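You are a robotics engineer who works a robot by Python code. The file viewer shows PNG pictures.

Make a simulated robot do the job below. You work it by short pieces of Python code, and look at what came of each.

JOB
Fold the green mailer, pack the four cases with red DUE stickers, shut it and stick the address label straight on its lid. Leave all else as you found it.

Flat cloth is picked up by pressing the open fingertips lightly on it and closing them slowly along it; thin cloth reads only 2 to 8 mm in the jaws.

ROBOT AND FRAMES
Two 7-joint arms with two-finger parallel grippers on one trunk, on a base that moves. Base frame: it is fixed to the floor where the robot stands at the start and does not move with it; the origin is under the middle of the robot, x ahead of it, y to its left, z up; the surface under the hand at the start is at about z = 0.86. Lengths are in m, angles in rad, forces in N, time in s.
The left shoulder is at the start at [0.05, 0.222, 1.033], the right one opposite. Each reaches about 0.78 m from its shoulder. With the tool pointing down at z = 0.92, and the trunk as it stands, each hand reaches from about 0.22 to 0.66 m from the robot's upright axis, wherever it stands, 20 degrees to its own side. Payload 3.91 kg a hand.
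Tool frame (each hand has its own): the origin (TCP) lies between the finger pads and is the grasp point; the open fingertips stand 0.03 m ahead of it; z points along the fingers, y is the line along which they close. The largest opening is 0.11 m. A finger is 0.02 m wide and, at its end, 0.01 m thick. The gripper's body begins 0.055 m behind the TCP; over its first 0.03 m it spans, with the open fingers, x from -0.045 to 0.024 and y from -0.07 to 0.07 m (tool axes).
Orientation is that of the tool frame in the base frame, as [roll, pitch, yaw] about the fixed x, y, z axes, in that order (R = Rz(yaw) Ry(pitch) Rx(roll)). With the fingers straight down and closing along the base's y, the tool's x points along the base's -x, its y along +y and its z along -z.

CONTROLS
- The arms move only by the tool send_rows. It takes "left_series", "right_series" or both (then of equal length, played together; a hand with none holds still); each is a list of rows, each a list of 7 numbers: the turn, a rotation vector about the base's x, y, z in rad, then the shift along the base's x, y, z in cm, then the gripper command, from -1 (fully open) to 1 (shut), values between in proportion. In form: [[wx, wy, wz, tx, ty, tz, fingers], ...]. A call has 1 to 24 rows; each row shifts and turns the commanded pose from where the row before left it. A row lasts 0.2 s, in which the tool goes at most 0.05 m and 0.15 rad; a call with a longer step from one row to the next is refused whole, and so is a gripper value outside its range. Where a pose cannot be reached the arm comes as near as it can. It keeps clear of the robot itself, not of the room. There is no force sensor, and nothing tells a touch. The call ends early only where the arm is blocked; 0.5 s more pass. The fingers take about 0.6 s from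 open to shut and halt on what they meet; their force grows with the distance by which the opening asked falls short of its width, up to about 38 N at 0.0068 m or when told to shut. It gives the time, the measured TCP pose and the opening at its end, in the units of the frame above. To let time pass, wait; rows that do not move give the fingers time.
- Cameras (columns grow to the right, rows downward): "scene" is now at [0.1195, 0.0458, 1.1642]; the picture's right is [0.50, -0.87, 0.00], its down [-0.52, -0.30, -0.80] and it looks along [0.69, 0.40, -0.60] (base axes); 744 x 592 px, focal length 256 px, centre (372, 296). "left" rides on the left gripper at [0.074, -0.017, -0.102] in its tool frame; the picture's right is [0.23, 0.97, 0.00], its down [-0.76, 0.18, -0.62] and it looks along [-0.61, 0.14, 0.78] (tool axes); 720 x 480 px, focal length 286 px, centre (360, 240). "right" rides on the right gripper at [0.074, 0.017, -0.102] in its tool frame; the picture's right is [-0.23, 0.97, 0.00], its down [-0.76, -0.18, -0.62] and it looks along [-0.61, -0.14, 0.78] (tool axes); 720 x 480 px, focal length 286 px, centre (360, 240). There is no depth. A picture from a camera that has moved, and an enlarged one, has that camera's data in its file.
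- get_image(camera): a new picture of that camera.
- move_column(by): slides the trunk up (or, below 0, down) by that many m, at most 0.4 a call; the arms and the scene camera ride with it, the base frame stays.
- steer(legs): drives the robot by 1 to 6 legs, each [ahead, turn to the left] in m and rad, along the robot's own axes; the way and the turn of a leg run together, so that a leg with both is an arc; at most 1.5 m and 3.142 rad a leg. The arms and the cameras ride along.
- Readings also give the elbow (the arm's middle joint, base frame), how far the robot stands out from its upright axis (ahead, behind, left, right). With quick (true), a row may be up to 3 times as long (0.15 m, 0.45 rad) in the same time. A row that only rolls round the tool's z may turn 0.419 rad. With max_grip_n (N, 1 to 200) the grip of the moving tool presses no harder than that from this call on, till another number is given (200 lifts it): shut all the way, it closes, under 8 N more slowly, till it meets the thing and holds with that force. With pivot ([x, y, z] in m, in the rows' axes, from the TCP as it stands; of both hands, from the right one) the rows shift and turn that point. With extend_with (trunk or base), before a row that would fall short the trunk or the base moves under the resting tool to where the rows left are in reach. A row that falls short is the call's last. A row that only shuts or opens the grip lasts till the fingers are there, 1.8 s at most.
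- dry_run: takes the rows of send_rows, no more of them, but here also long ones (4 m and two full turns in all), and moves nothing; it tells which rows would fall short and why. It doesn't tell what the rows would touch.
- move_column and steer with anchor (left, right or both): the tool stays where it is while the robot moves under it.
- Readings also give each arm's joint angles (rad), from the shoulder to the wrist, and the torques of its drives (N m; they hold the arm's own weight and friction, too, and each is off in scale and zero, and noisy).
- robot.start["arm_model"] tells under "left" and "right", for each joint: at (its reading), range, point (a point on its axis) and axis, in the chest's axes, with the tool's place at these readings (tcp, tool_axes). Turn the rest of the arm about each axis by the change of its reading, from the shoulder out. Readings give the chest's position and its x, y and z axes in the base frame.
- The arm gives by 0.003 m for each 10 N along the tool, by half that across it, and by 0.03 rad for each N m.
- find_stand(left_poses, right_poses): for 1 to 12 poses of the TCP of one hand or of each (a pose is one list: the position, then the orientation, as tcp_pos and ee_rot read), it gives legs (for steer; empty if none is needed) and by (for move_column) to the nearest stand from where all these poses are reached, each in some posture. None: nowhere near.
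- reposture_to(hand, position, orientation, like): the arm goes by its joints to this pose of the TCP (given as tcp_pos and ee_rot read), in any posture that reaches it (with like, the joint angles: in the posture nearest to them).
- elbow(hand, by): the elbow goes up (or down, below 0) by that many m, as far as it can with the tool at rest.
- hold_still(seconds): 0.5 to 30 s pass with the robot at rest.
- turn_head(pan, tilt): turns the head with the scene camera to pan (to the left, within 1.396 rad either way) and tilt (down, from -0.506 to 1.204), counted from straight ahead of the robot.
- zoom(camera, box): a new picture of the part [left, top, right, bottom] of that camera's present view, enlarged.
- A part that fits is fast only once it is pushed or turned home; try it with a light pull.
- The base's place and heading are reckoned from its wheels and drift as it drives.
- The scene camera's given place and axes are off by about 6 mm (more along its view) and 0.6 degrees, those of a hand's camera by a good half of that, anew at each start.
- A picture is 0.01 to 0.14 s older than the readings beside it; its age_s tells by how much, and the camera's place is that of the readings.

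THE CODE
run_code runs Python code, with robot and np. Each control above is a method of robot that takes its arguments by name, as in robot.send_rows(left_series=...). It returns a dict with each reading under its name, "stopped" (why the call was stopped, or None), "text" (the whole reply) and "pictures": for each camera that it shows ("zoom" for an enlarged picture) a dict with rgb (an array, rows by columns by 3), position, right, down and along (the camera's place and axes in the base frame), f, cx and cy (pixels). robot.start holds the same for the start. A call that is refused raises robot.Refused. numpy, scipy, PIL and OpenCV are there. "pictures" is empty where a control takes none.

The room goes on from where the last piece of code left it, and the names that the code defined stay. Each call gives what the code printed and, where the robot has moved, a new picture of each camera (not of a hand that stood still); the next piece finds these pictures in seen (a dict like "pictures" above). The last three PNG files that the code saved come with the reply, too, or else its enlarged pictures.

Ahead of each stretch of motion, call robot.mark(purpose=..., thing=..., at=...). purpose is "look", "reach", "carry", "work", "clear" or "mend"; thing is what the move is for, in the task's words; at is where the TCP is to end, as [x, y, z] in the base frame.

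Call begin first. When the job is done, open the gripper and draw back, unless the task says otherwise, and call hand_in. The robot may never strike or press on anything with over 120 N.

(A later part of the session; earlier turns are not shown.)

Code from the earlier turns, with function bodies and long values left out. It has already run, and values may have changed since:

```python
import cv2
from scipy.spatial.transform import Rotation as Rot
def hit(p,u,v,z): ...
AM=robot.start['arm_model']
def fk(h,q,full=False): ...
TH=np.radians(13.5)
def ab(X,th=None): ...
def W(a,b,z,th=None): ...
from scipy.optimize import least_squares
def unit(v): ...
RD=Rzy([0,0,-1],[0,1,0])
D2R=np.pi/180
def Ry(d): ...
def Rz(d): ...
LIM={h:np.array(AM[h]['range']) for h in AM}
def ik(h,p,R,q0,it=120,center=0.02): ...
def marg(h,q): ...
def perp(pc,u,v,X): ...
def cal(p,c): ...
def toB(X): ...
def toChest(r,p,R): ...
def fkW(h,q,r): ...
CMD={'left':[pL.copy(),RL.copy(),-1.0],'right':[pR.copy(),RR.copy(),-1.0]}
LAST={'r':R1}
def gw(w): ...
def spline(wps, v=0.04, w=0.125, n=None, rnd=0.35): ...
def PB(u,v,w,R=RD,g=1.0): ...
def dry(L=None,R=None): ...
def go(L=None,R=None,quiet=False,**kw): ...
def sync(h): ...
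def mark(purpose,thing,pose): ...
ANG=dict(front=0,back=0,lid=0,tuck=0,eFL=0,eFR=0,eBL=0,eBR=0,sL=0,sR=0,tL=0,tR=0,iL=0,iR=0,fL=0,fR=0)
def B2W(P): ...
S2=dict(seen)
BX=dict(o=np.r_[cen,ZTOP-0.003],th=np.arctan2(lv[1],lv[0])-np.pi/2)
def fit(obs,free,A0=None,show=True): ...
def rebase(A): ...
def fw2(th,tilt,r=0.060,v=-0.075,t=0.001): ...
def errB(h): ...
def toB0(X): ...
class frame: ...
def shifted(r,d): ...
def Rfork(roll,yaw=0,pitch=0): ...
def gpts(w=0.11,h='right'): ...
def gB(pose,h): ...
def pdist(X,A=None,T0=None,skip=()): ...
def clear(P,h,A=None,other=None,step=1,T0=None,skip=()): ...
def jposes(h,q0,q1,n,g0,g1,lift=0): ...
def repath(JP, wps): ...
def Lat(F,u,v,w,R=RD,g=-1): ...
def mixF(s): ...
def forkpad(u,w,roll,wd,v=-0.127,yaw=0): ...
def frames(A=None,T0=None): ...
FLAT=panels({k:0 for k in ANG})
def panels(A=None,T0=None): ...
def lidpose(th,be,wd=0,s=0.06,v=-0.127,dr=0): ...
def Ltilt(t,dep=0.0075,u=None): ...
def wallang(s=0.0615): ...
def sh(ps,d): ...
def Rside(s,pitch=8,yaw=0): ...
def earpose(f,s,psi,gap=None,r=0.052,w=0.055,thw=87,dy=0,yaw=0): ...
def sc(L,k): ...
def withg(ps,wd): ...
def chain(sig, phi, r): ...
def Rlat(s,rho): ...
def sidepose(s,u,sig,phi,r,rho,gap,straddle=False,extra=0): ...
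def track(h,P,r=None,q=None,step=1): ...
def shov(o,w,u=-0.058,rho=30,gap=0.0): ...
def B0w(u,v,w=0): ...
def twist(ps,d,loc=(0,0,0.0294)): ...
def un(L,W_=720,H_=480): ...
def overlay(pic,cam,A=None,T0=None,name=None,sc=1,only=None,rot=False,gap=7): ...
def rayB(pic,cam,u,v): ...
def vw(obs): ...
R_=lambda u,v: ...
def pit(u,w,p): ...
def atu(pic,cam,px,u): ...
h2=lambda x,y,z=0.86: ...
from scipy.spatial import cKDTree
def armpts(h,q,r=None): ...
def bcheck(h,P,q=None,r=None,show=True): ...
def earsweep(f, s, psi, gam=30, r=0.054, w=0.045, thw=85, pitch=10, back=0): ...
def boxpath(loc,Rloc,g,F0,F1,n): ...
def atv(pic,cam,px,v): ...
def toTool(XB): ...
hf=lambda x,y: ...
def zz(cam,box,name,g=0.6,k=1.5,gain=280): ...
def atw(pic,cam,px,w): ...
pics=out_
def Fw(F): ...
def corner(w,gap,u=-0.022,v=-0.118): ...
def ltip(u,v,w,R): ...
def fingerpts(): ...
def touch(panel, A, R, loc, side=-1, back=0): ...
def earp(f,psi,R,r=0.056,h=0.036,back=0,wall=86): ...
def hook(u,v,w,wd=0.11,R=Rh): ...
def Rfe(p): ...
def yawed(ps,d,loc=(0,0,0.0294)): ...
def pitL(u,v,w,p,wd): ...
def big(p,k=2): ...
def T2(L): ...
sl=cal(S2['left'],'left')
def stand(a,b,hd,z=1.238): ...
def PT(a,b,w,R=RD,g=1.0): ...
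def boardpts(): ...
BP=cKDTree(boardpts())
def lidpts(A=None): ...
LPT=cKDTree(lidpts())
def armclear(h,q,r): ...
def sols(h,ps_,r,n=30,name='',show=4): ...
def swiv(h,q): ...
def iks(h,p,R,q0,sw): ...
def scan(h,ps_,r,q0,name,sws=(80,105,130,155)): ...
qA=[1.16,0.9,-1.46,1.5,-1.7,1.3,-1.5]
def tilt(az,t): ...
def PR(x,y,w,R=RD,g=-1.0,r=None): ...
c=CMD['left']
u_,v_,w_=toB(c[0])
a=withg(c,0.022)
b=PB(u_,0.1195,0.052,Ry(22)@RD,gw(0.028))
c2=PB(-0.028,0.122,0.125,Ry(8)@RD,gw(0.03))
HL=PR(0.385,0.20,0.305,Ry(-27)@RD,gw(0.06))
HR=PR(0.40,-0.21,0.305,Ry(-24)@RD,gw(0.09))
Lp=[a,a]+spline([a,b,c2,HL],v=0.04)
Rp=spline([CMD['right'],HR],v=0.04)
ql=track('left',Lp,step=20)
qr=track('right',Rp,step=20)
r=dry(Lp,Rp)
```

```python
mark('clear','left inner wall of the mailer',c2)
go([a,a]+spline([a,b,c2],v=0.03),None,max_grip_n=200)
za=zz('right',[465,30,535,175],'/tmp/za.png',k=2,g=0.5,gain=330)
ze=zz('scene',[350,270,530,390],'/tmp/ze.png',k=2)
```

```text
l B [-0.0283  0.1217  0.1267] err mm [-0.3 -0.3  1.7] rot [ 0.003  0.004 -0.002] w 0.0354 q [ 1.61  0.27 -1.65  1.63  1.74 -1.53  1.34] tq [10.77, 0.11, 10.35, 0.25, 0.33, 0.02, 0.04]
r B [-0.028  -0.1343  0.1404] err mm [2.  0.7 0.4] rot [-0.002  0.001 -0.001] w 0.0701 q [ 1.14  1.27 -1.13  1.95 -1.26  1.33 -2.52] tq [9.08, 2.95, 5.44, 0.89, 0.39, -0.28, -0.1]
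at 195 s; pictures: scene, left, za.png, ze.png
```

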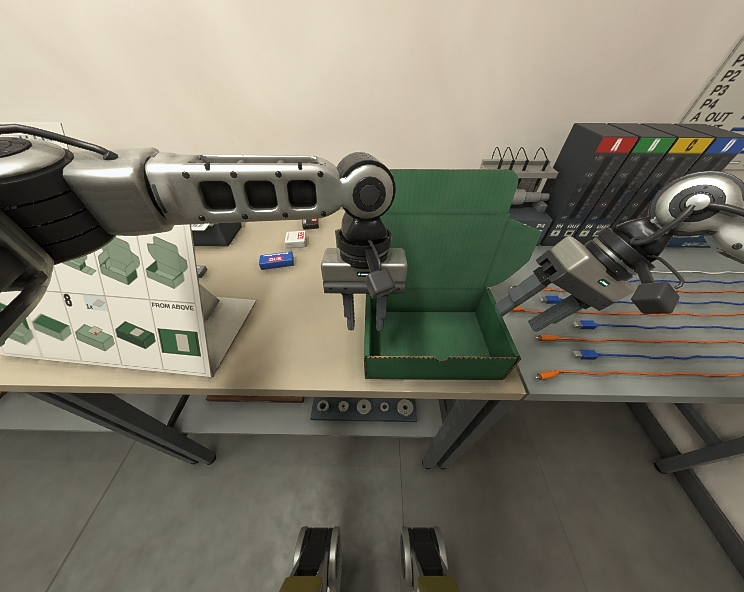

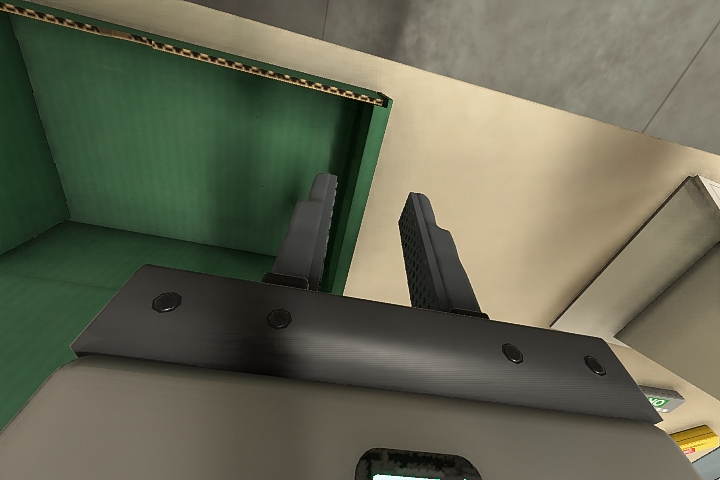

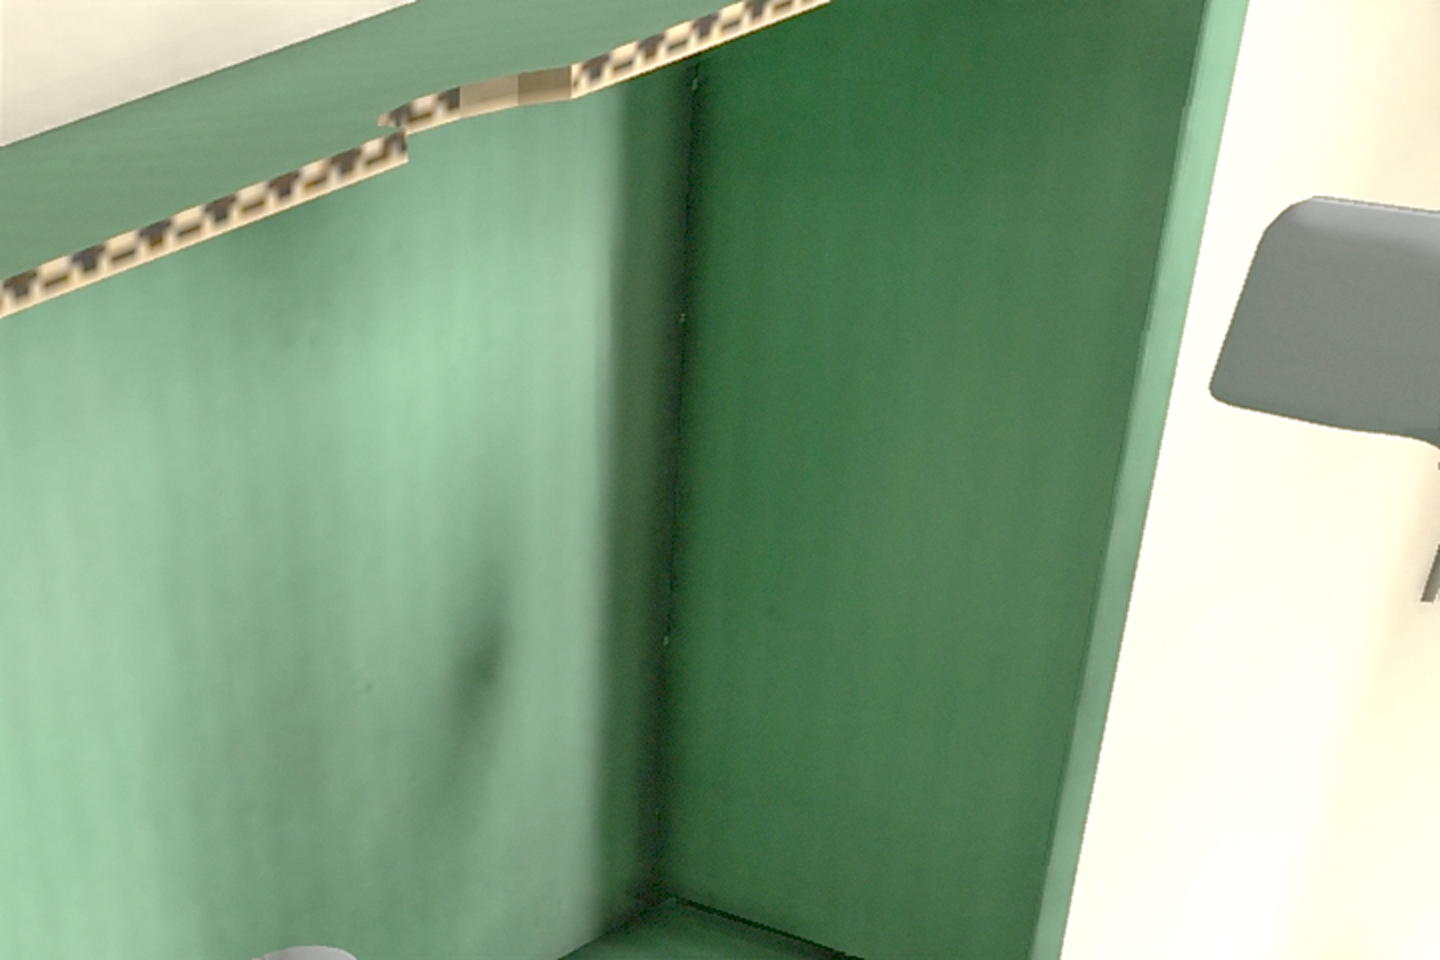

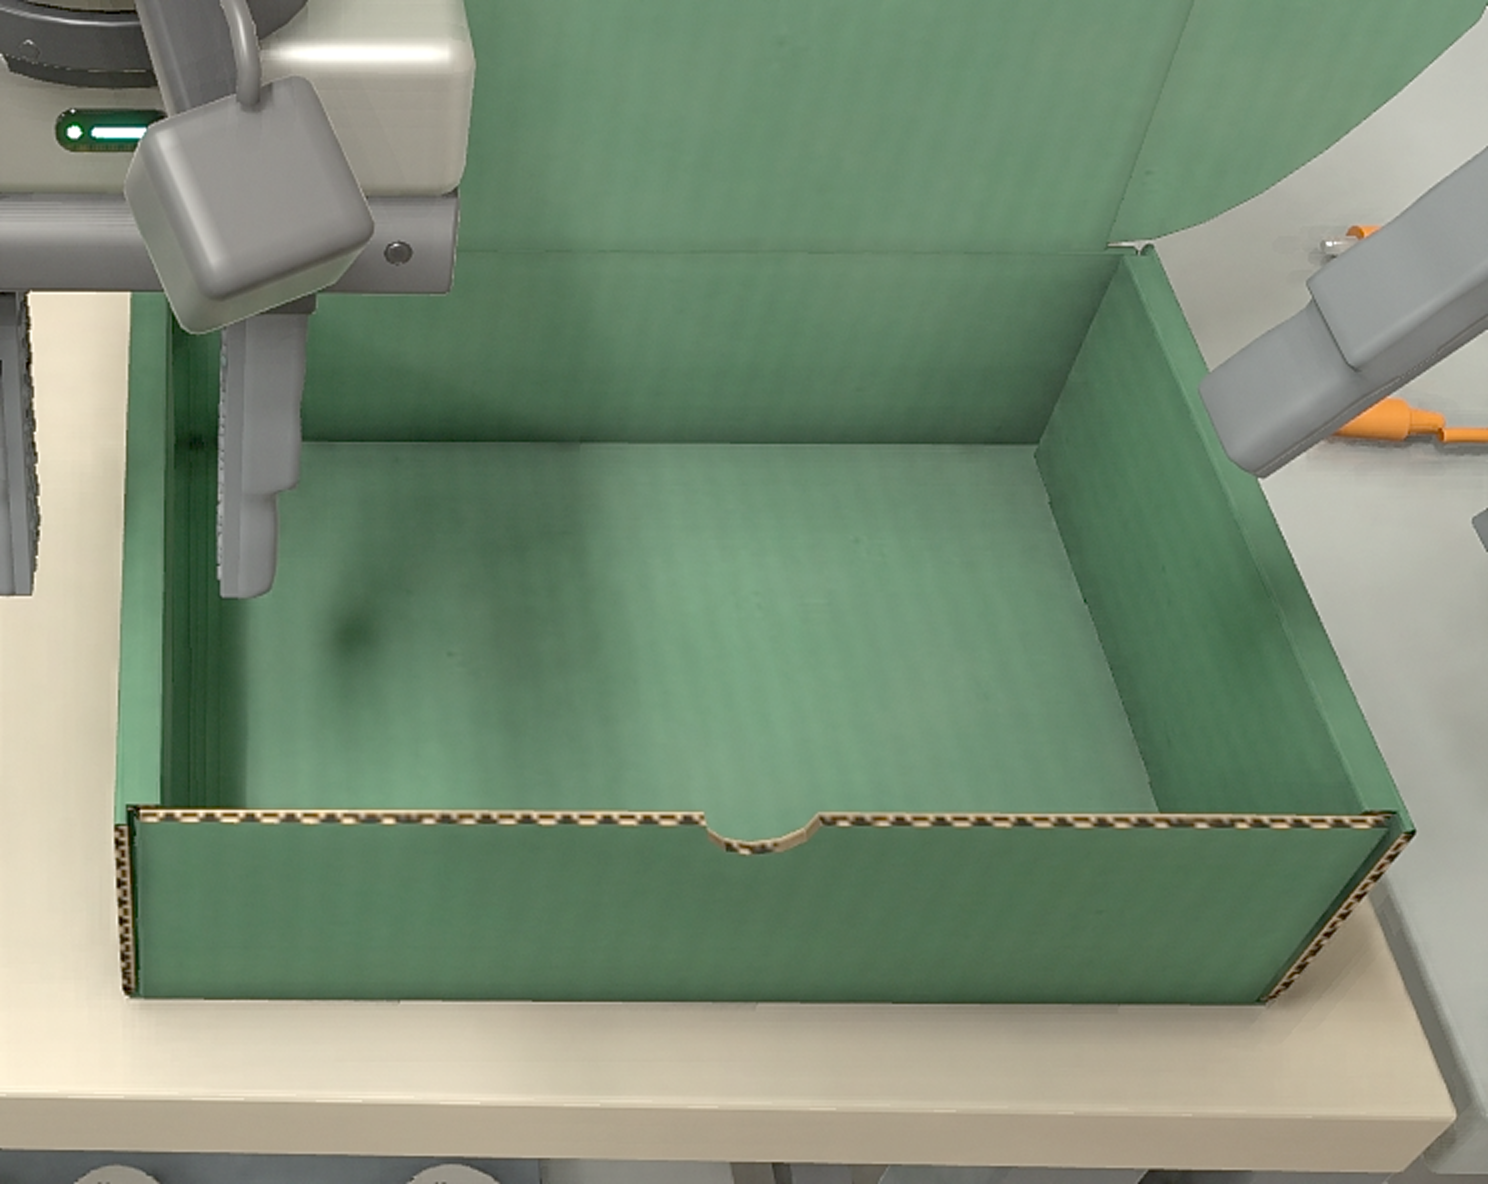

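```python
ANG.update(tL=90,iL=90,tR=90,iR=90)
zy=zz('left',[620,360,720,480],'/tmp/zy.png',k=1.5,g=0.8,gain=260)
Lp=spline([CMD['left'],HL],v=0.04); Rp=spline([CMD['right'],HR],v=0.04,n=len(Lp))
mark('reach','cases with DUE stickers',HR)
go(Lp,Rp,quiet=True)
r=robot.move_column(by=0.05); LAST['r']=r; print(r['text']); sync('left'); sync('right')
zA=zz('scene',[180,190,340,310],'/tmp/zA.png',k=2,g=0.9,gain=255)
zB=zz('scene',[340,180,560,420],'/tmp/zB.png',k=2,g=0.8,gain=260)
```

```text
t: 198.5
left_tcp_pos: [0.3687, 0.4468, 1.2166]
left_ee_rot: [3.138, 0.469, -2.869]
left_grip_width: 0.0601
left_joint angles: [2.007, 1.002, -1.457, 2.229, 1.609, -1.656, 1.234]
left_joint torques: [7.45, -2.81, 8.8, -3.08, -0.32, 0.15, -0.03]
left_elbow: [0.1258, 0.6547, 1.3118]
right_tcp_pos: [0.4903, 0.0581, 1.2136]
right_ee_rot: [-3.142, 0.418, -2.876]
right_grip_width: 0.0899
right_joint angles: [1.693, 0.948, -1.126, 2.142, -1.607, 1.833, -1.99]
right_joint torques: [10.64, -1.5, 4.85, -1.63, -0.19, -0.1, -0.15]
right_elbow: [0.3959, -0.2237, 1.2679]
trunk travel left (down, up): [-0.476, 0.007]
robot x, y, heading: [0.0485, 0.153, 0.27]
stands out: [0.425, 0.293, 0.523, 0.52]
chest position: [0.047, 0.1506, 1.2352]
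chest axes: [[0.9643, 0.2648, -0.0003], [-0.2648, 0.9643, 0.0], [0.0002, 0.0001, 1.0]]
head pan, tilt: [0.002, 0.801]
at 198 s; pictures: scene, right, left, zy.png, zA.png, zB.png
```

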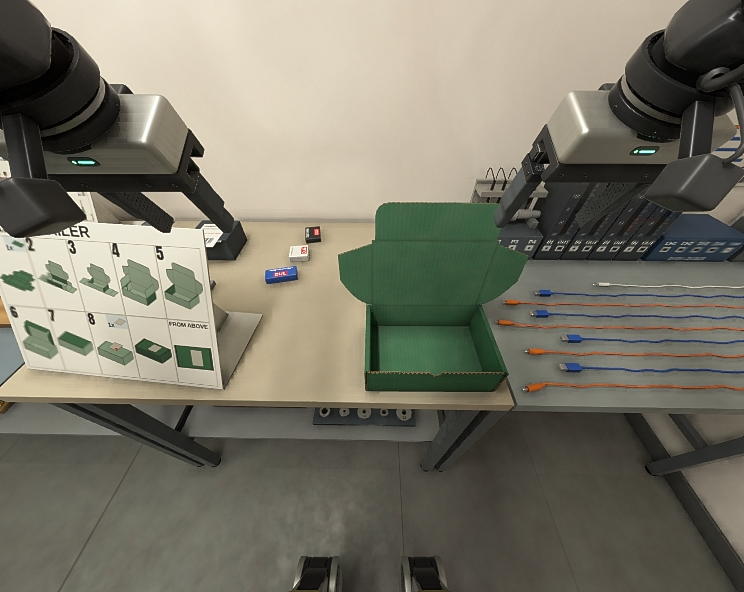

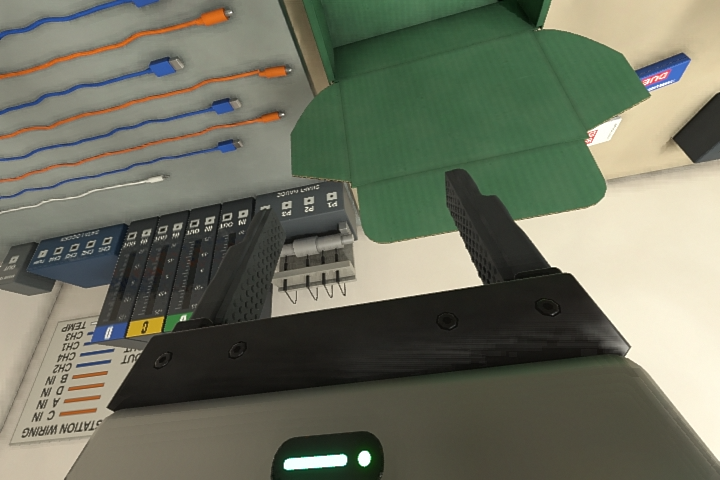

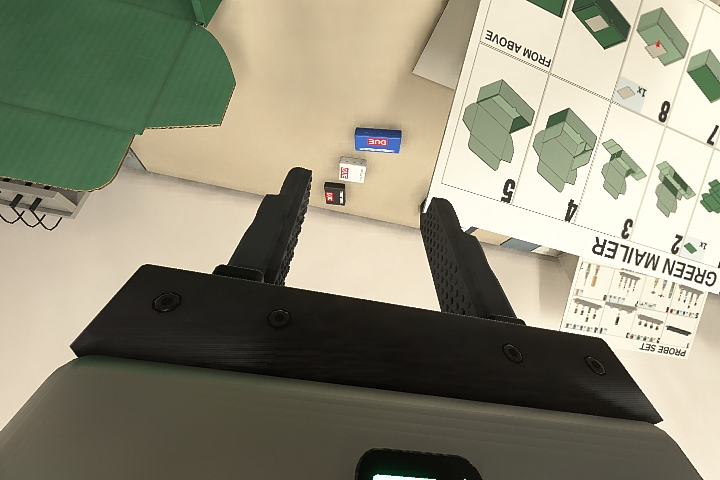

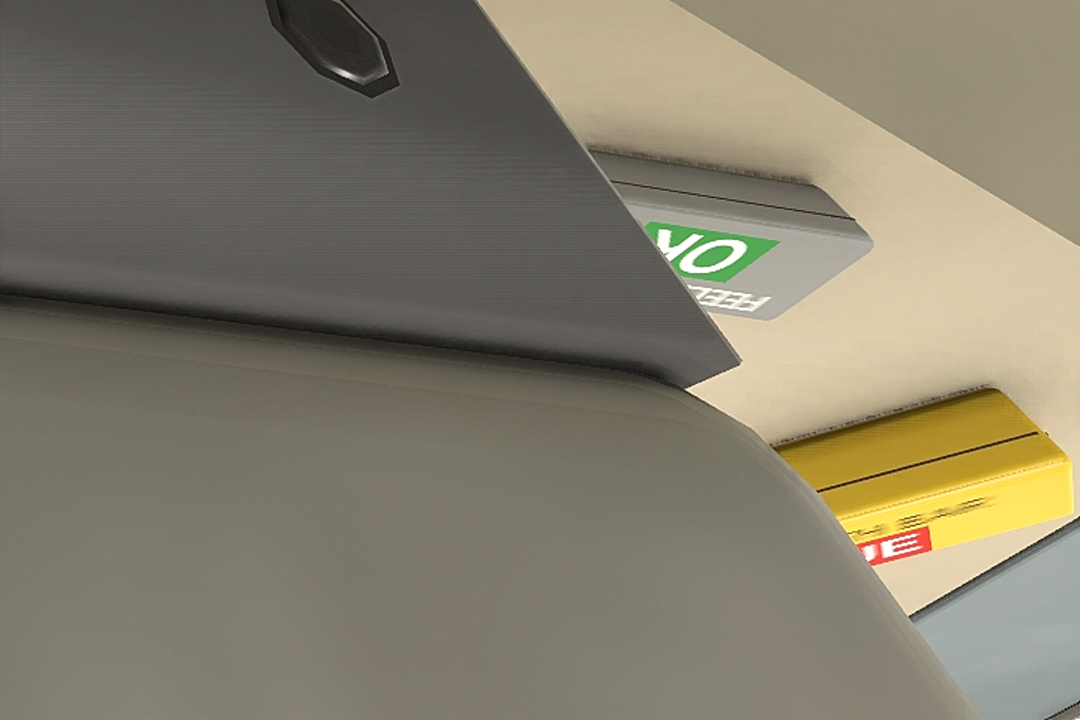

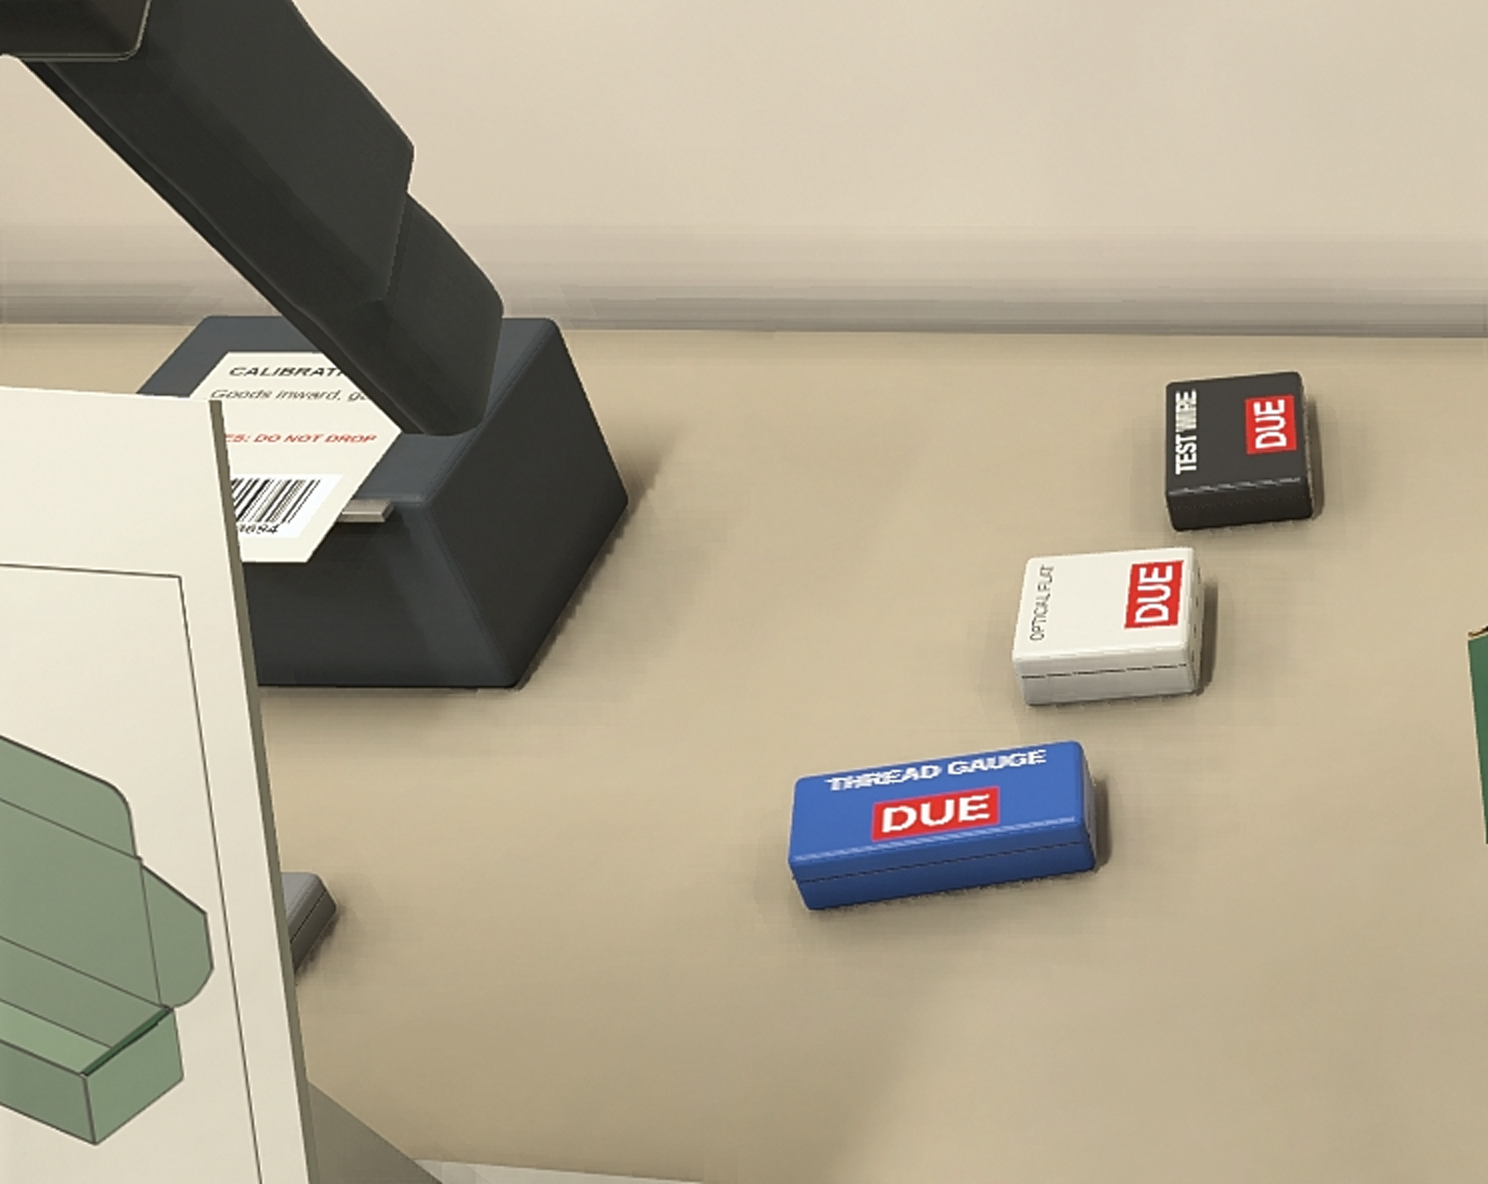

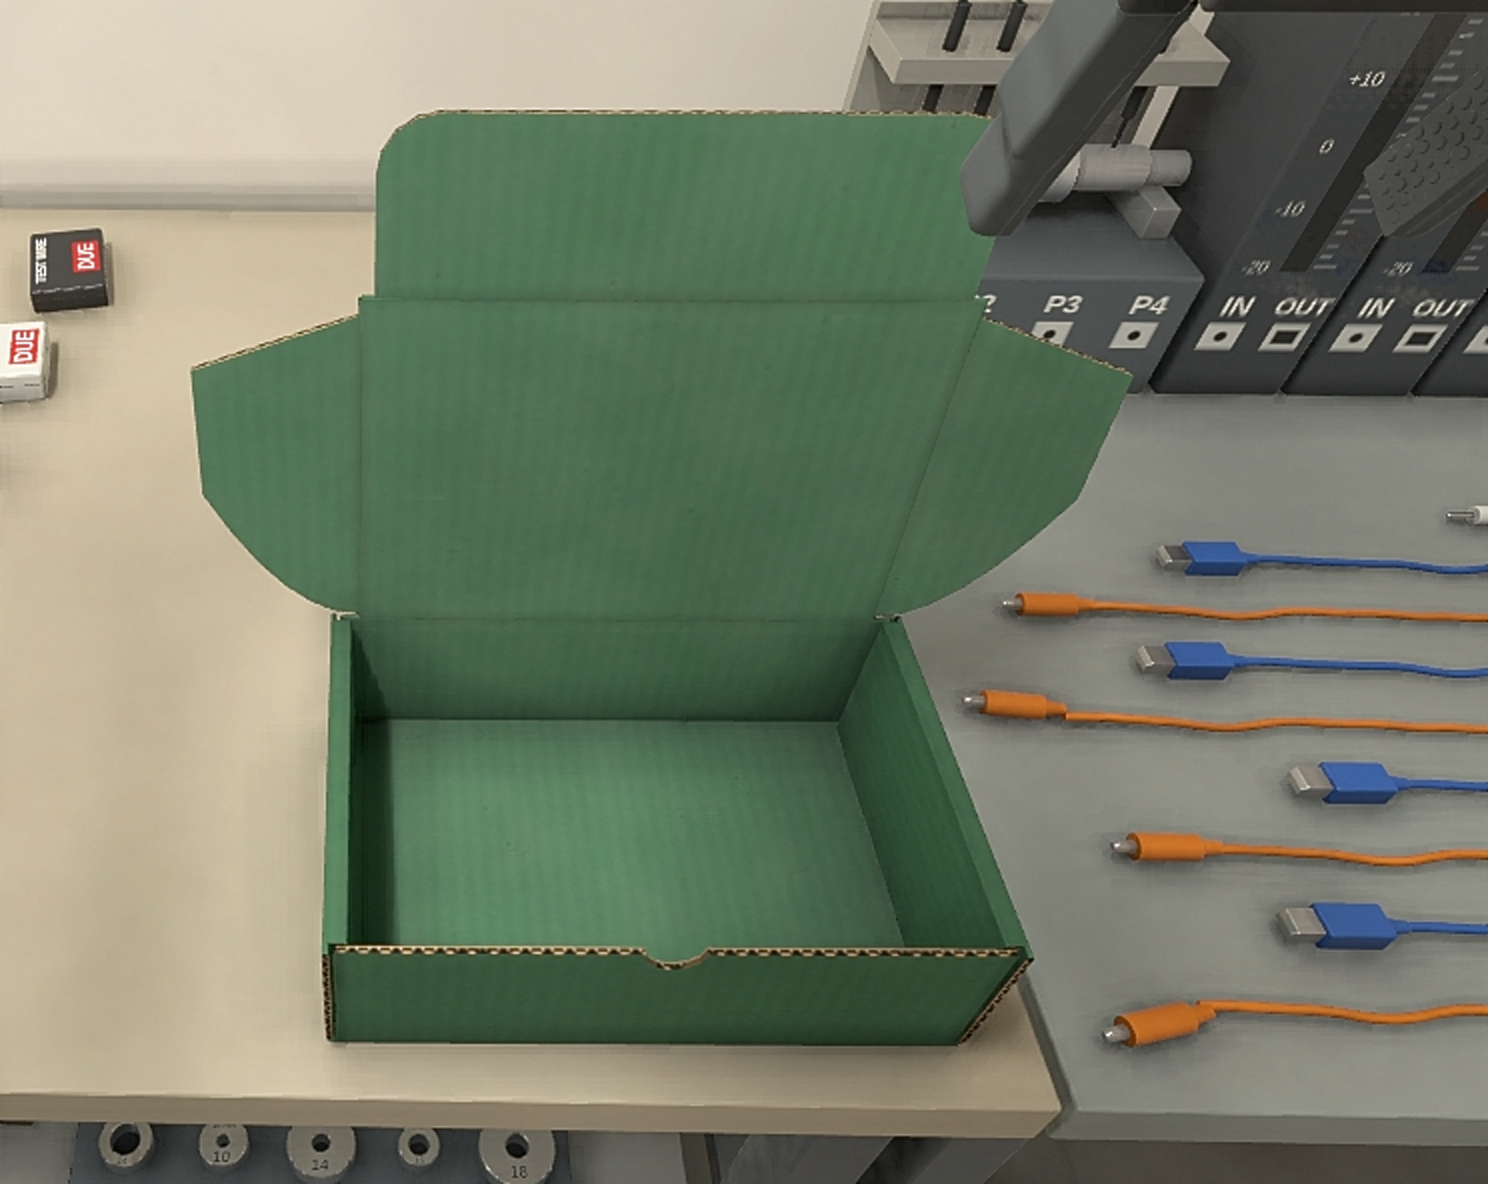

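```python
obs=[(zB,'scene',sc([('front',(-0.1525,0.12),(333,946)),('front',(-0.1525,-0.12),(1019,949)),('base',(-0.08,0.124,0),(329,1042)),('base',(-0.08,-0.124,0),(960,1046)),('back',(0.1525,0.112),(358,617)),('back',(0.1525,-0.112),(875,618)),('lid',(0.3065,0.112),(359,299)),('lid',(0.3065,-0.112),(984,299)),('base',(0.077,-0.1147),(839,722))],2))]
A=fit(obs,['du','dv','yaw','front','back','lid']); rebase(A); print(ab(BX['o']),BX['th']/D2R)
def cub(x):
    a,b,yaw,L,Wd,H=x; c,s=np.cos(yaw*D2R),np.sin(yaw*D2R)
    return lambda i,j,k: W(a+c*i*L/2-s*j*Wd/2,b+s*i*L/2+c*j*Wd/2,0.8602+k*H)
def fitcub(obs,x0,fixed=None):
    fixed=fixed or {}; free=[i for i in range(6) if i not in fixed]
    def full(y):
        x=np.array(x0,float); x[free]=y
        for i,v in fixed.items(): x[i]=v
        return x
    def f(y):
        C=cub(full(y)); return np.concatenate([perp(cal(p,cam),(px[0]+.5)/k-.5,(px[1]+.5)/k-.5,C(*ijk))*1000 for p,cam,k,L in obs for ijk,px in L])
    s=least_squares(f,np.array(x0,float)[free],x_scale=np.array([.01,.01,5,.01,.01,.01])[free]); x=full(s.x); print(np.round(x,4),'res',np.round(np.linalg.norm(s.fun.reshape(-1,2),axis=1),1)); return x
K=[(1,1,1),(1,-1,1),(-1,1,1),(-1,-1,1),(-1,1,0),(-1,-1,0)]
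CASE={}
CASE['blue']=fitcub([(zA,'scene',2,list(zip(K,[(792,775),(1083,739),(786,864),(1090,825),(804,913),(1098,870)])))],[0.77,0.42,20,0.04,0.09,0.025])
CASE['white']=fitcub([(zA,'scene',2,list(zip(K,[(1025,555),(1197,546),(1010,661),(1194,649),(1024,708),(1199,694)])))],[0.87,0.39,10,0.055,0.055,0.025])
CASE['black']=fitcub([(zA,'scene',2,list(zip(K,[(1166,381),(1303,370),(1164,494),(1310,480),(1173,533),(1315,518)])))],[0.97,0.36,10,0.06,0.05,0.02])
PRN=fitcub([(zA,'scene',2,[((1,1,1),(203,316)),((1,-1,1),(556,318)),((-1,-1,1),(432,503)),((-1,-1,0),(520,690)),((1,-1,0),(631,500))])],[0.88,0.63,0,0.12,0.12,0.075])
pA=cal(zA,'scene')
for n,px in[('label BL',(228,352)),('label FR',(307,562)),('label R',(402,433)),('bar R',(392,512))]: print(n,np.round(ab(hit(pA,*hf(*px),0.8602+PRN[5]+0.001)),4))
py=cal(zy,'left'); h15=lambda x,y:((x+.5)/1.5-.5,(y+.5)/1.5-.5)
for n,px,z in[('yellow bottom FL',(992,385),0),('yellow bottom front',(770,444),0),('top FL',(1073,458),0.022),('top BL',(1074,512),0.022),('top back',(870,566),0.022)]: print(n,np.round(ab(hit(py,*h15(*px),0.8602+z)),4))
```

```text
{'du': 0.5, 'dv': -1.5, 'yaw': 0.1, 'front': 89.5, 'back': 88.9, 'lid': -5.3} res mm [1.7 0.5 0.5 1.  1.6 1.3 1.7 0.5 2.4]
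[0.5076 0.0336 0.8602] 15.124689327555767
[ 0.747   0.4082 14.3534  0.0409  0.0862  0.0188] res [0.7 0.6 0.6 1.1 0.2 0.5]
[0.8475 0.3808 9.4062 0.0578 0.057  0.0186] res [0.7 0.6 0.3 1.  0.2 0.7]
[ 0.9556  0.3593 11.6219  0.0743  0.0502  0.016 ] res [0.2 0.2 0.1 0.2 0.3 0.4]
[0.8703 0.6325 2.1456 0.1095 0.119  0.0724] res [0.5 0.3 0.5 0.2 0.1]
label BL [0.8997 0.6737 0.9336]
label FR [0.7845 0.5932 0.9336]
label R [0.8539 0.5953 0.9336]
bar R [0.8109 0.5794 0.9336]
yellow bottom FL [0.7482 0.7971 0.8602]
yellow bottom front [0.7865 0.7603 0.8602]
top FL [0.7414 0.7863 0.8822]
top BL [0.764  0.811  0.8822]
top back [0.7996 0.7799 0.8822]
at 198 s; pictures: none, as the robot has not moved
```

```python
pS=cal(seen['scene'],'scene')
for n,px,z in[('left leg foot',(217,466),0),('left leg foot2',(201,467),0),('right leg foot',(425,470),0),('shelf front',(300,438),0.3),('wheel L outer',(296,560),0.13),('wheel R outer',(446,560),0.13)]:
    print(n,np.round(ab(hit(pS,*px,z)),3))
def drive(p,legs):
    x,y,t=p; out=[]
    for d,dt in legs:
        for k in range(20): t+=dt/40; x+=d/20*np.cos(t); y+=d/20*np.sin(t); t+=dt/40; out.append((x,y,t))
    return np.array(out)
def herepose():
    X,Y,th=LAST['r']['robot x, y, heading']; a,b,_=ab([X,Y,0]); return np.array([a,b,th-TH])
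def route(goal,d1,d3):
    p=herepose(); g=np.array([goal[0],goal[1],goal[2]*D2R])
    def legs(x): return [[d1,x[0]],[x[1],0.0],[d3,g[2]-p[2]-x[0]]]
    best=None
    for x0 in([1.2,0.4],[1.2,-0.4]):
        s=least_squares(lambda x: drive(p,legs(x))[-1][:2]-g[:2],x0)
        if s.cost<1e-8 and(best is None or abs(s.x[0])<abs(best[0])): best=s.x
    return [[float(a),float(b)] for a,b in legs(best)]
LEGS=route((0.228,0.535,13),0.05,0.07); print(herepose(),LEGS)
tr=drive(herepose(),LEGS)
for nm,pt in(('wheelFL',(0.265,0.125)),('wheelFR',(0.265,-0.125)),('rearR',(-0.29,-0.21)),('sideR',(0.0,-0.21))):
    P=np.c_[tr[:,0]+pt[0]*np.cos(tr[:,2])-pt[1]*np.sin(tr[:,2]),tr[:,1]+pt[0]*np.sin(tr[:,2])+pt[1]*np.cos(tr[:,2])]
    print(nm,'max a %.3f'%P[:,0].max(),'left leg %.3f'%np.linalg.norm(P-[0.45,0.845],axis=1).min(),'right leg %.3f'%np.linalg.norm(P-[0.45,-0.096],axis=1).min())
r=stand(0.228,0.535,13,1.235)
scan('right',PT(0.956,0.359,0.034,tilt(11.6,24)@Rz(11.6)@RD),r,qA,'black',(80,105)); scan('right',PT(0.848,0.381,0.034,tilt(9.4,8)@Rz(9.4)@RD),r,qA,'white',(80,105)); scan('right',PT(0.747,0.408,0.034,Rz(14.4-90)@RD),r,qA,'blue',(80,105))
scan('right',PT(0.54,0.033,0.037,tilt(1.6,24)@Rz(1.6)@RD),r,qA,'put blk',(80,105)); scan('right',PT(0.48,0.033,0.037,tilt(1.6,8)@Rz(1.6)@RD),r,qA,'put wh',(80,105)); scan('right',PT(0.51,0.1,0.037,RD),r,qA,'put blue',(80,105))
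scan('right',PT(0.54,0.033,0.037,tilt(-88,24)@Rz(-88)@RD),r,qA,'putblk90',(80,105))
```

```text
left leg foot [0.434 0.833 0.   ]
left leg foot2 [0.428 0.902 0.   ]
right leg foot [ 0.449 -0.093  0.   ]
shelf front [0.481 0.411 0.3  ]
wheel L outer [0.161 0.385 0.13 ]
wheel R outer [ 0.177 -0.112  0.13 ]
[0.0829 0.1375 0.0344] [[0.05, 1.3399568631397927], [0.3262711624144366, 0.0], [0.07, -1.1474446113612953]]
wheelFL max a 0.458 left leg 0.100 right leg 0.401
wheelFR max a 0.514 left leg 0.152 right leg 0.162
rearR max a 0.331 left leg 0.693 right leg 0.167
sideR max a 0.388 left leg 0.403 right leg 0.210
black   sw 80/81 [ 1.21  0.45 -1.35  0.54 -1.85  0.91 -3.  ] m 0.00 e 0.004 elb [0.61 0.28 0.28] clr 0.088 0.051
black   sw 105/104 [ 1.33  0.45 -1.78  0.53 -1.47  0.8  -3.  ] m 0.00 e 0.003 elb [0.61 0.28 0.3 ] clr 0.089 0.071
white   sw 80/80 [ 1.13  0.65 -1.3   1.1  -1.94  1.29 -2.64] m 0.36 e 0.000 elb [0.59 0.22 0.27] clr 0.121 0.016
white   sw 105/104 [ 1.41  0.65 -1.85  1.1  -1.59  1.06 -2.59] m 0.41 e 0.000 elb [0.6  0.22 0.33] clr 0.126 0.042
blue    sw 80/80 [ 1.05  0.77 -1.31  1.51 -1.93  1.45 -0.87] m 0.56 e 0.000 elb [0.57 0.19 0.27] clr 0.089 0.000
blue    sw 105/104 [ 1.46  0.75 -1.91  1.51 -1.63  1.15 -0.81] m 0.65 e 0.000 elb [0.59 0.2  0.34] clr 0.092 0.026
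put blk sw 80/116 [ 1.46  2.17 -2.13  1.97 -1.89  0.53 -3.  ] m 0.00 e 0.013 elb [0.23 0.05 0.38] clr 0.233 0.077
put blk sw 105/123 [ 1.3   2.13 -2.07  1.95 -1.83  0.43 -3.  ] m 0.00 e 0.008 elb [0.25 0.04 0.4 ] clr 0.233 0.079
put wh  sw 80/121 [ 1.32  2.19 -2.04  2.02 -1.83  0.77 -3.  ] m 0.00 e 0.017 elb [0.23 0.05 0.41] clr 0.233 0.086
put wh  sw 105/128 [ 1.14  2.14 -1.97  2.01 -1.76  0.65 -3.  ] m 0.00 e 0.013 elb [0.25 0.05 0.43] clr 0.233 0.088
put blue sw 80/80 [ 2.13  2.33 -2.33  2.09 -2.06  1.49 -2.99] m 0.01 e 0.000 elb [0.22 0.07 0.26] clr 0.233 0.033
put blue sw 105/104 [ 1.65  2.09 -2.17  2.09 -1.89  1.14 -2.84] m 0.17 e 0.000 elb [0.26 0.04 0.35] clr 0.233 0.033
putblk90 sw 80/80 [ 2.24  2.25 -2.47  2.02 -2.49  1.54 -1.36] m 0.10 e 0.000 elb [0.25 0.07 0.25] clr 0.233 0.004
putblk90 sw 105/104 [ 1.76  1.98 -2.29  2.02 -2.31  1.29 -1.08] m 0.27 e 0.000 elb [0.29 0.04 0.34] clr 0.233 0.004
at 198 s; pictures: none, as the robot has not moved
```

```python
pk=cal(pics['VIEWS[l2]'],'left') if False else None
qA=[1.16,0.9,-1.46,1.5,-1.7,1.3,-2.3]; qB=[1.16,0.9,-1.46,1.5,1.4,-1.3,0.6]
for st_ in[(0.275,0.56,0),(0.28,0.57,-6)]:
    r=stand(*st_,1.235); print(st_)
    for q0 in(qA,qB):
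        scan('right',PT(0.956,0.359,0.034,tilt(3,27)@Rz(3)@RD),r,q0,'black',(85,)); scan('right',PT(0.848,0.381,0.034,Rz(9.4)@RD),r,q0,'white',(85,)); scan('right',PT(0.747,0.408,0.034,Rz(14.4-90)@RD),r,q0,'blue',(85,))
        scan('right',PT(0.54,0.033,0.037,tilt(1.6,27)@Rz(1.6)@RD),r,q0,'put blk',(85,)); scan('right',PT(0.475,0.033,0.037,RD),r,q0,'put wh',(85,)); scan('right',PT(0.51,0.1,0.037,RD),r,q0,'put blue',(85,))
print(robot.start['right_joint angles'],robot.start['left_joint angles'],robot.start['stands out'])
```

```text
(0.275, 0.56, 0)
black   sw 85/84 [ 1.24  0.26 -1.49  0.6  -1.92  0.86 -2.77] m 0.24 e 0.000 elb [0.6  0.28 0.28] clr 0.086 0.051
white   sw 85/85 [ 1.26  0.36 -1.5   0.89 -1.77  1.36 -2.76] m 0.24 e 0.000 elb [0.6  0.25 0.29] clr 0.108 0.043
blue    sw 85/84 [ 1.2   0.59 -1.53  1.51 -1.87  1.39 -0.87] m 0.62 e 0.000 elb [0.57 0.19 0.28] clr 0.088 0.002
put blk sw 85/121 [ 1.27  1.94 -2.    1.94 -1.87  0.4  -3.  ] m 0.00 e 0.014 elb [0.24 0.05 0.39] clr 0.232 0.078
put wh  sw 85/118 [ 1.22  1.91 -1.87  1.97 -1.77  0.95 -3.  ] m 0.00 e 0.018 elb [0.25 0.05 0.4 ] clr 0.232 0.065
put blue sw 85/85 [ 2.23  2.09 -2.52  2.06 -2.01  1.42 -2.98] m 0.02 e 0.000 elb [0.23 0.07 0.28] clr 0.232 0.033
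black   sw 85/84 [ 1.24  0.26 -1.49  0.6   1.22 -0.86  0.38] m 0.56 e 0.000 elb [0.6  0.28 0.28] clr 0.086 0.051
white   sw 85/84 [ 1.26  0.36 -1.5   0.89  1.37 -1.36  0.38] m 0.65 e 0.000 elb [0.6  0.25 0.29] clr 0.108 0.043
blue    sw 85/84 [ 1.2   0.59 -1.53  1.51  1.27 -1.39  2.27] m 0.62 e 0.000 elb [0.57 0.19 0.28] clr 0.088 0.002
put blk sw 85/85 [ 2.12  2.26 -2.36  1.9   1.25 -0.92 -0.26] m 0.21 e 0.000 elb [0.18 0.1  0.27] clr 0.232 0.078
put wh  sw 85/85 [ 2.12  2.18 -2.33  1.91  1.18 -1.41 -0.12] m 0.24 e 0.000 elb [0.2  0.09 0.28] clr 0.232 0.069
put blue sw 85/85 [ 2.23  2.09 -2.52  2.06  1.13 -1.42  0.16] m 0.05 e 0.000 elb [0.23 0.07 0.28] clr 0.232 0.033
(0.28, 0.57, -6)
black   sw 85/85 [ 1.27  0.01 -1.53  0.26 -1.76  0.82 -3.  ] m 0.00 e 0.003 elb [0.59 0.33 0.29] clr 0.042 0.091
white   sw 85/85 [ 1.28  0.18 -1.53  0.7  -1.75  1.35 -2.87] m 0.13 e 0.000 elb [0.59 0.28 0.29] clr 0.084 0.059
blue    sw 85/84 [ 1.23  0.46 -1.56  1.42 -1.85  1.38 -0.94] m 0.62 e 0.000 elb [0.55 0.2  0.28] clr 0.082 0.021
put blk sw 85/120 [ 1.13  1.79 -1.83  1.9  -1.85  0.42 -3.  ] m 0.00 e 0.015 elb [0.23 0.05 0.39] clr 0.245 0.077
put wh  sw 85/117 [ 1.04  1.76 -1.66  1.92 -1.75  0.97 -3.  ] m 0.00 e 0.019 elb [0.24 0.05 0.39] clr 0.245 0.066
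put blue sw 85/100 [ 2.12  1.77 -2.57  2.   -1.87  1.21 -2.9 ] m 0.00 e 0.002 elb [0.24 0.05 0.34] clr 0.245 0.034
black   sw 85/84 [ 1.28 -0.05 -1.72  0.14  1.64 -0.79  0.05] m 0.10 e 0.002 elb [0.59 0.35 0.29] clr 0.025 0.105
white   sw 85/84 [ 1.28  0.18 -1.53  0.71  1.39 -1.35  0.27] m 0.58 e 0.000 elb [0.59 0.28 0.29] clr 0.084 0.059
blue    sw 85/84 [ 1.23  0.46 -1.57  1.42  1.29 -1.38  2.2 ] m 0.62 e 0.000 elb [0.55 0.2  0.28] clr 0.082 0.021
put blk sw 85/85 [ 2.27  2.12 -2.51  1.85  1.26 -0.91 -0.24] m 0.05 e 0.000 elb [0.18 0.1  0.27] clr 0.245 0.078
put wh  sw 85/85 [ 2.29  2.04 -2.51  1.86  1.2  -1.41 -0.11] m 0.06 e 0.000 elb [0.2  0.08 0.28] clr 0.245 0.069
put blue sw 85/100 [ 2.12  1.77 -2.57  2.    1.27 -1.21  0.24] m 0.00 e 0.002 elb [0.24 0.05 0.34] clr 0.245 0.034
[1.902, 0.138, -1.216, 1.372, -1.3, 2.011, -1.787] [0.351, 1.759, 0.154, 1.96, 1.955, -1.96, 0.445] [0.448, 0.293, 0.579, 0.312]
at 198 s; pictures: none, as the robot has not moved
```

```python
p=herepose(); goal=np.array([0.268,0.56,0.0])
def lg(x): return [[0.04,x[0]],[x[1],0.0],[0.05,-(x[0]+p[2])+16*D2R],[0.085,-16*D2R]]
s=least_squares(lambda x: drive(p,lg(x))[-1][:2]-goal[:2],[1.3,0.35]); LEGS=[[float(a),float(b)] for a,b in lg(s.x)]; print(LEGS)
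tr=drive(p,LEGS)
for nm,pt in(('hipR',(0.07,-0.2)),('hipL',(0.07,0.2)),('chest',(0.11,0))):
    P=np.c_[tr[:,0]+pt[0]*np.cos(tr[:,2])-pt[1]*np.sin(tr[:,2]),tr[:,1]+pt[0]*np.sin(tr[:,2])+pt[1]*np.cos(tr[:,2])]; print(nm,'max a %.3f'%P[:,0].max())
rr=stand(*goal,1.235); X=rr['chest position']
robot.mark(purpose='reach',thing='cases with DUE stickers',at=[float(t) for t in W(0.268+0.40,0.56-0.21,1.215)])
r=robot.steer(legs=LEGS); LAST['r']=r; print(r['stopped']); print(r['text']); sync('left'); sync('right'); print(herepose())
```

```text
[[0.04, 1.4130288896541168], [0.352745802636757, 0.0], [0.05, -1.1681567603157896], [0.085, -0.2792526803190927]]
hipR max a 0.368
hipL max a 0.338
chest max a 0.378
stopped in leg 4: the robot was blocked (the scanner: something stands in the base's way); the commanded pose is now the measured one
t: 209.3
left_tcp_pos: [0.2967, 0.9265, 1.2154]
left_ee_rot: [3.138, 0.468, -2.642]
left_grip_width: 0.0601
left_joint angles: [2.005, 1.004, -1.452, 2.227, 1.613, -1.655, 1.22]
left_joint torques: [7.17, -2.23, 8.44, -2.86, -0.46, 0.21, 0.02]
left_elbow: [0.0131, 1.0718, 1.3105]
right_tcp_pos: [0.5057, 0.5777, 1.2149]
right_ee_rot: [3.14, 0.42, -2.641]
right_grip_width: 0.0899
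right_joint angles: [1.695, 0.949, -1.124, 2.142, -1.607, 1.833, -1.991]
right_joint torques: [10.35, -0.96, 4.67, -1.6, -0.28, -0.17, -0.12]
right_elbow: [0.4787, 0.2818, 1.2646]
trunk travel left (down, up): [-0.477, 0.006]
robot x, y, heading: [0.0534, 0.5664, 0.503]
stands out: [0.425, 0.293, 0.523, 0.521]
chest position: [0.0534, 0.5651, 1.2342]
chest axes: [[0.8766, 0.4812, 0.0], [-0.4812, 0.8766, 0.0], [0.0, 0.0, 1.0]]
head pan, tilt: [0.002, 0.801]
stopped in leg 4: the robot was blocked (the scanner: something stands in the base's way); the commanded pose is now the measured one
[0.1841 0.5383 0.2674]
at 209 s; pictures: scene, right, left
```

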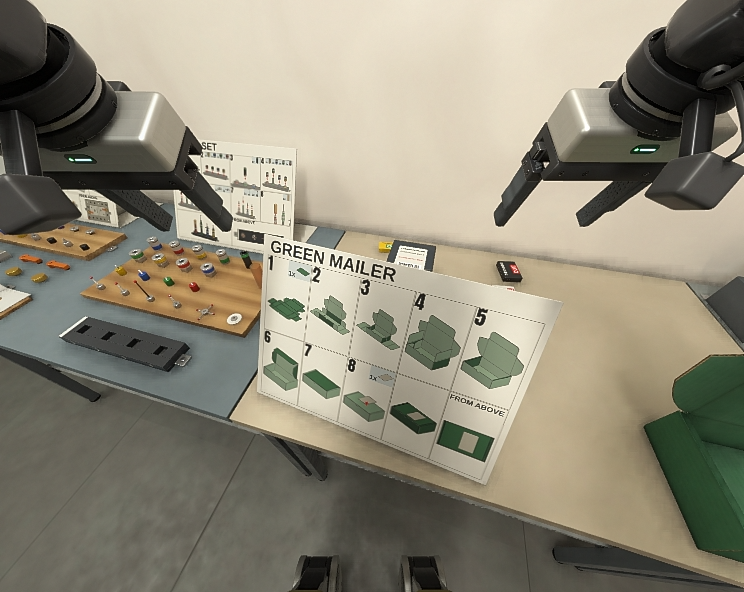

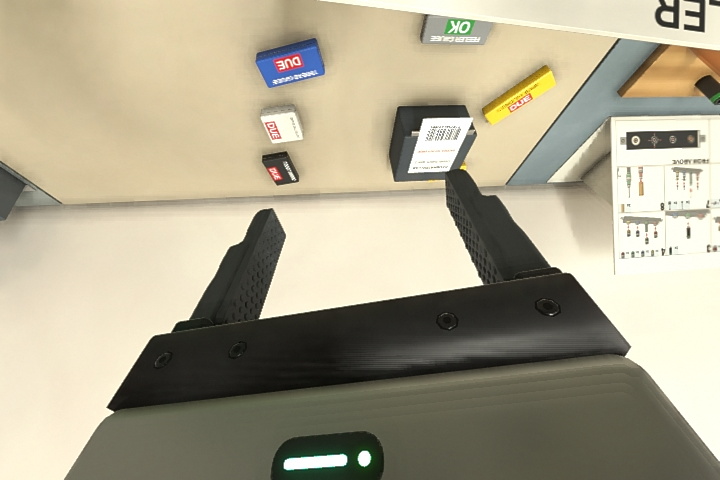

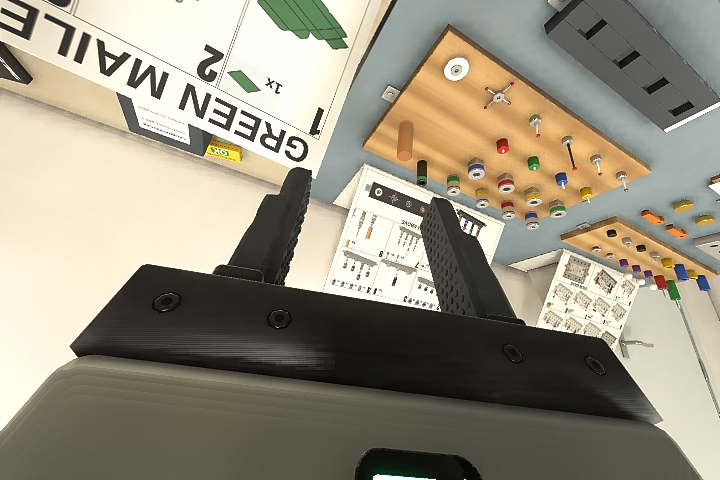

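```python
SA={c:seen[c] for c in seen}
zc1=zz('right',[230,20,350,200],'/tmp/zc1.png',k=2,g=0.9,gain=255)
zc2=zz('right',[380,0,580,190],'/tmp/zc2.png',k=2,g=0.9,gain=255)
zbd=zz('scene',[330,350,530,490],'/tmp/zbd.png',k=2,g=0.9,gain=255)
zok=robot.zoom(camera='left',box=[170,110,270,180])['pictures']['zoom']
```

```text
at 209 s; pictures: zc1.png, zc2.png, zbd.png
```

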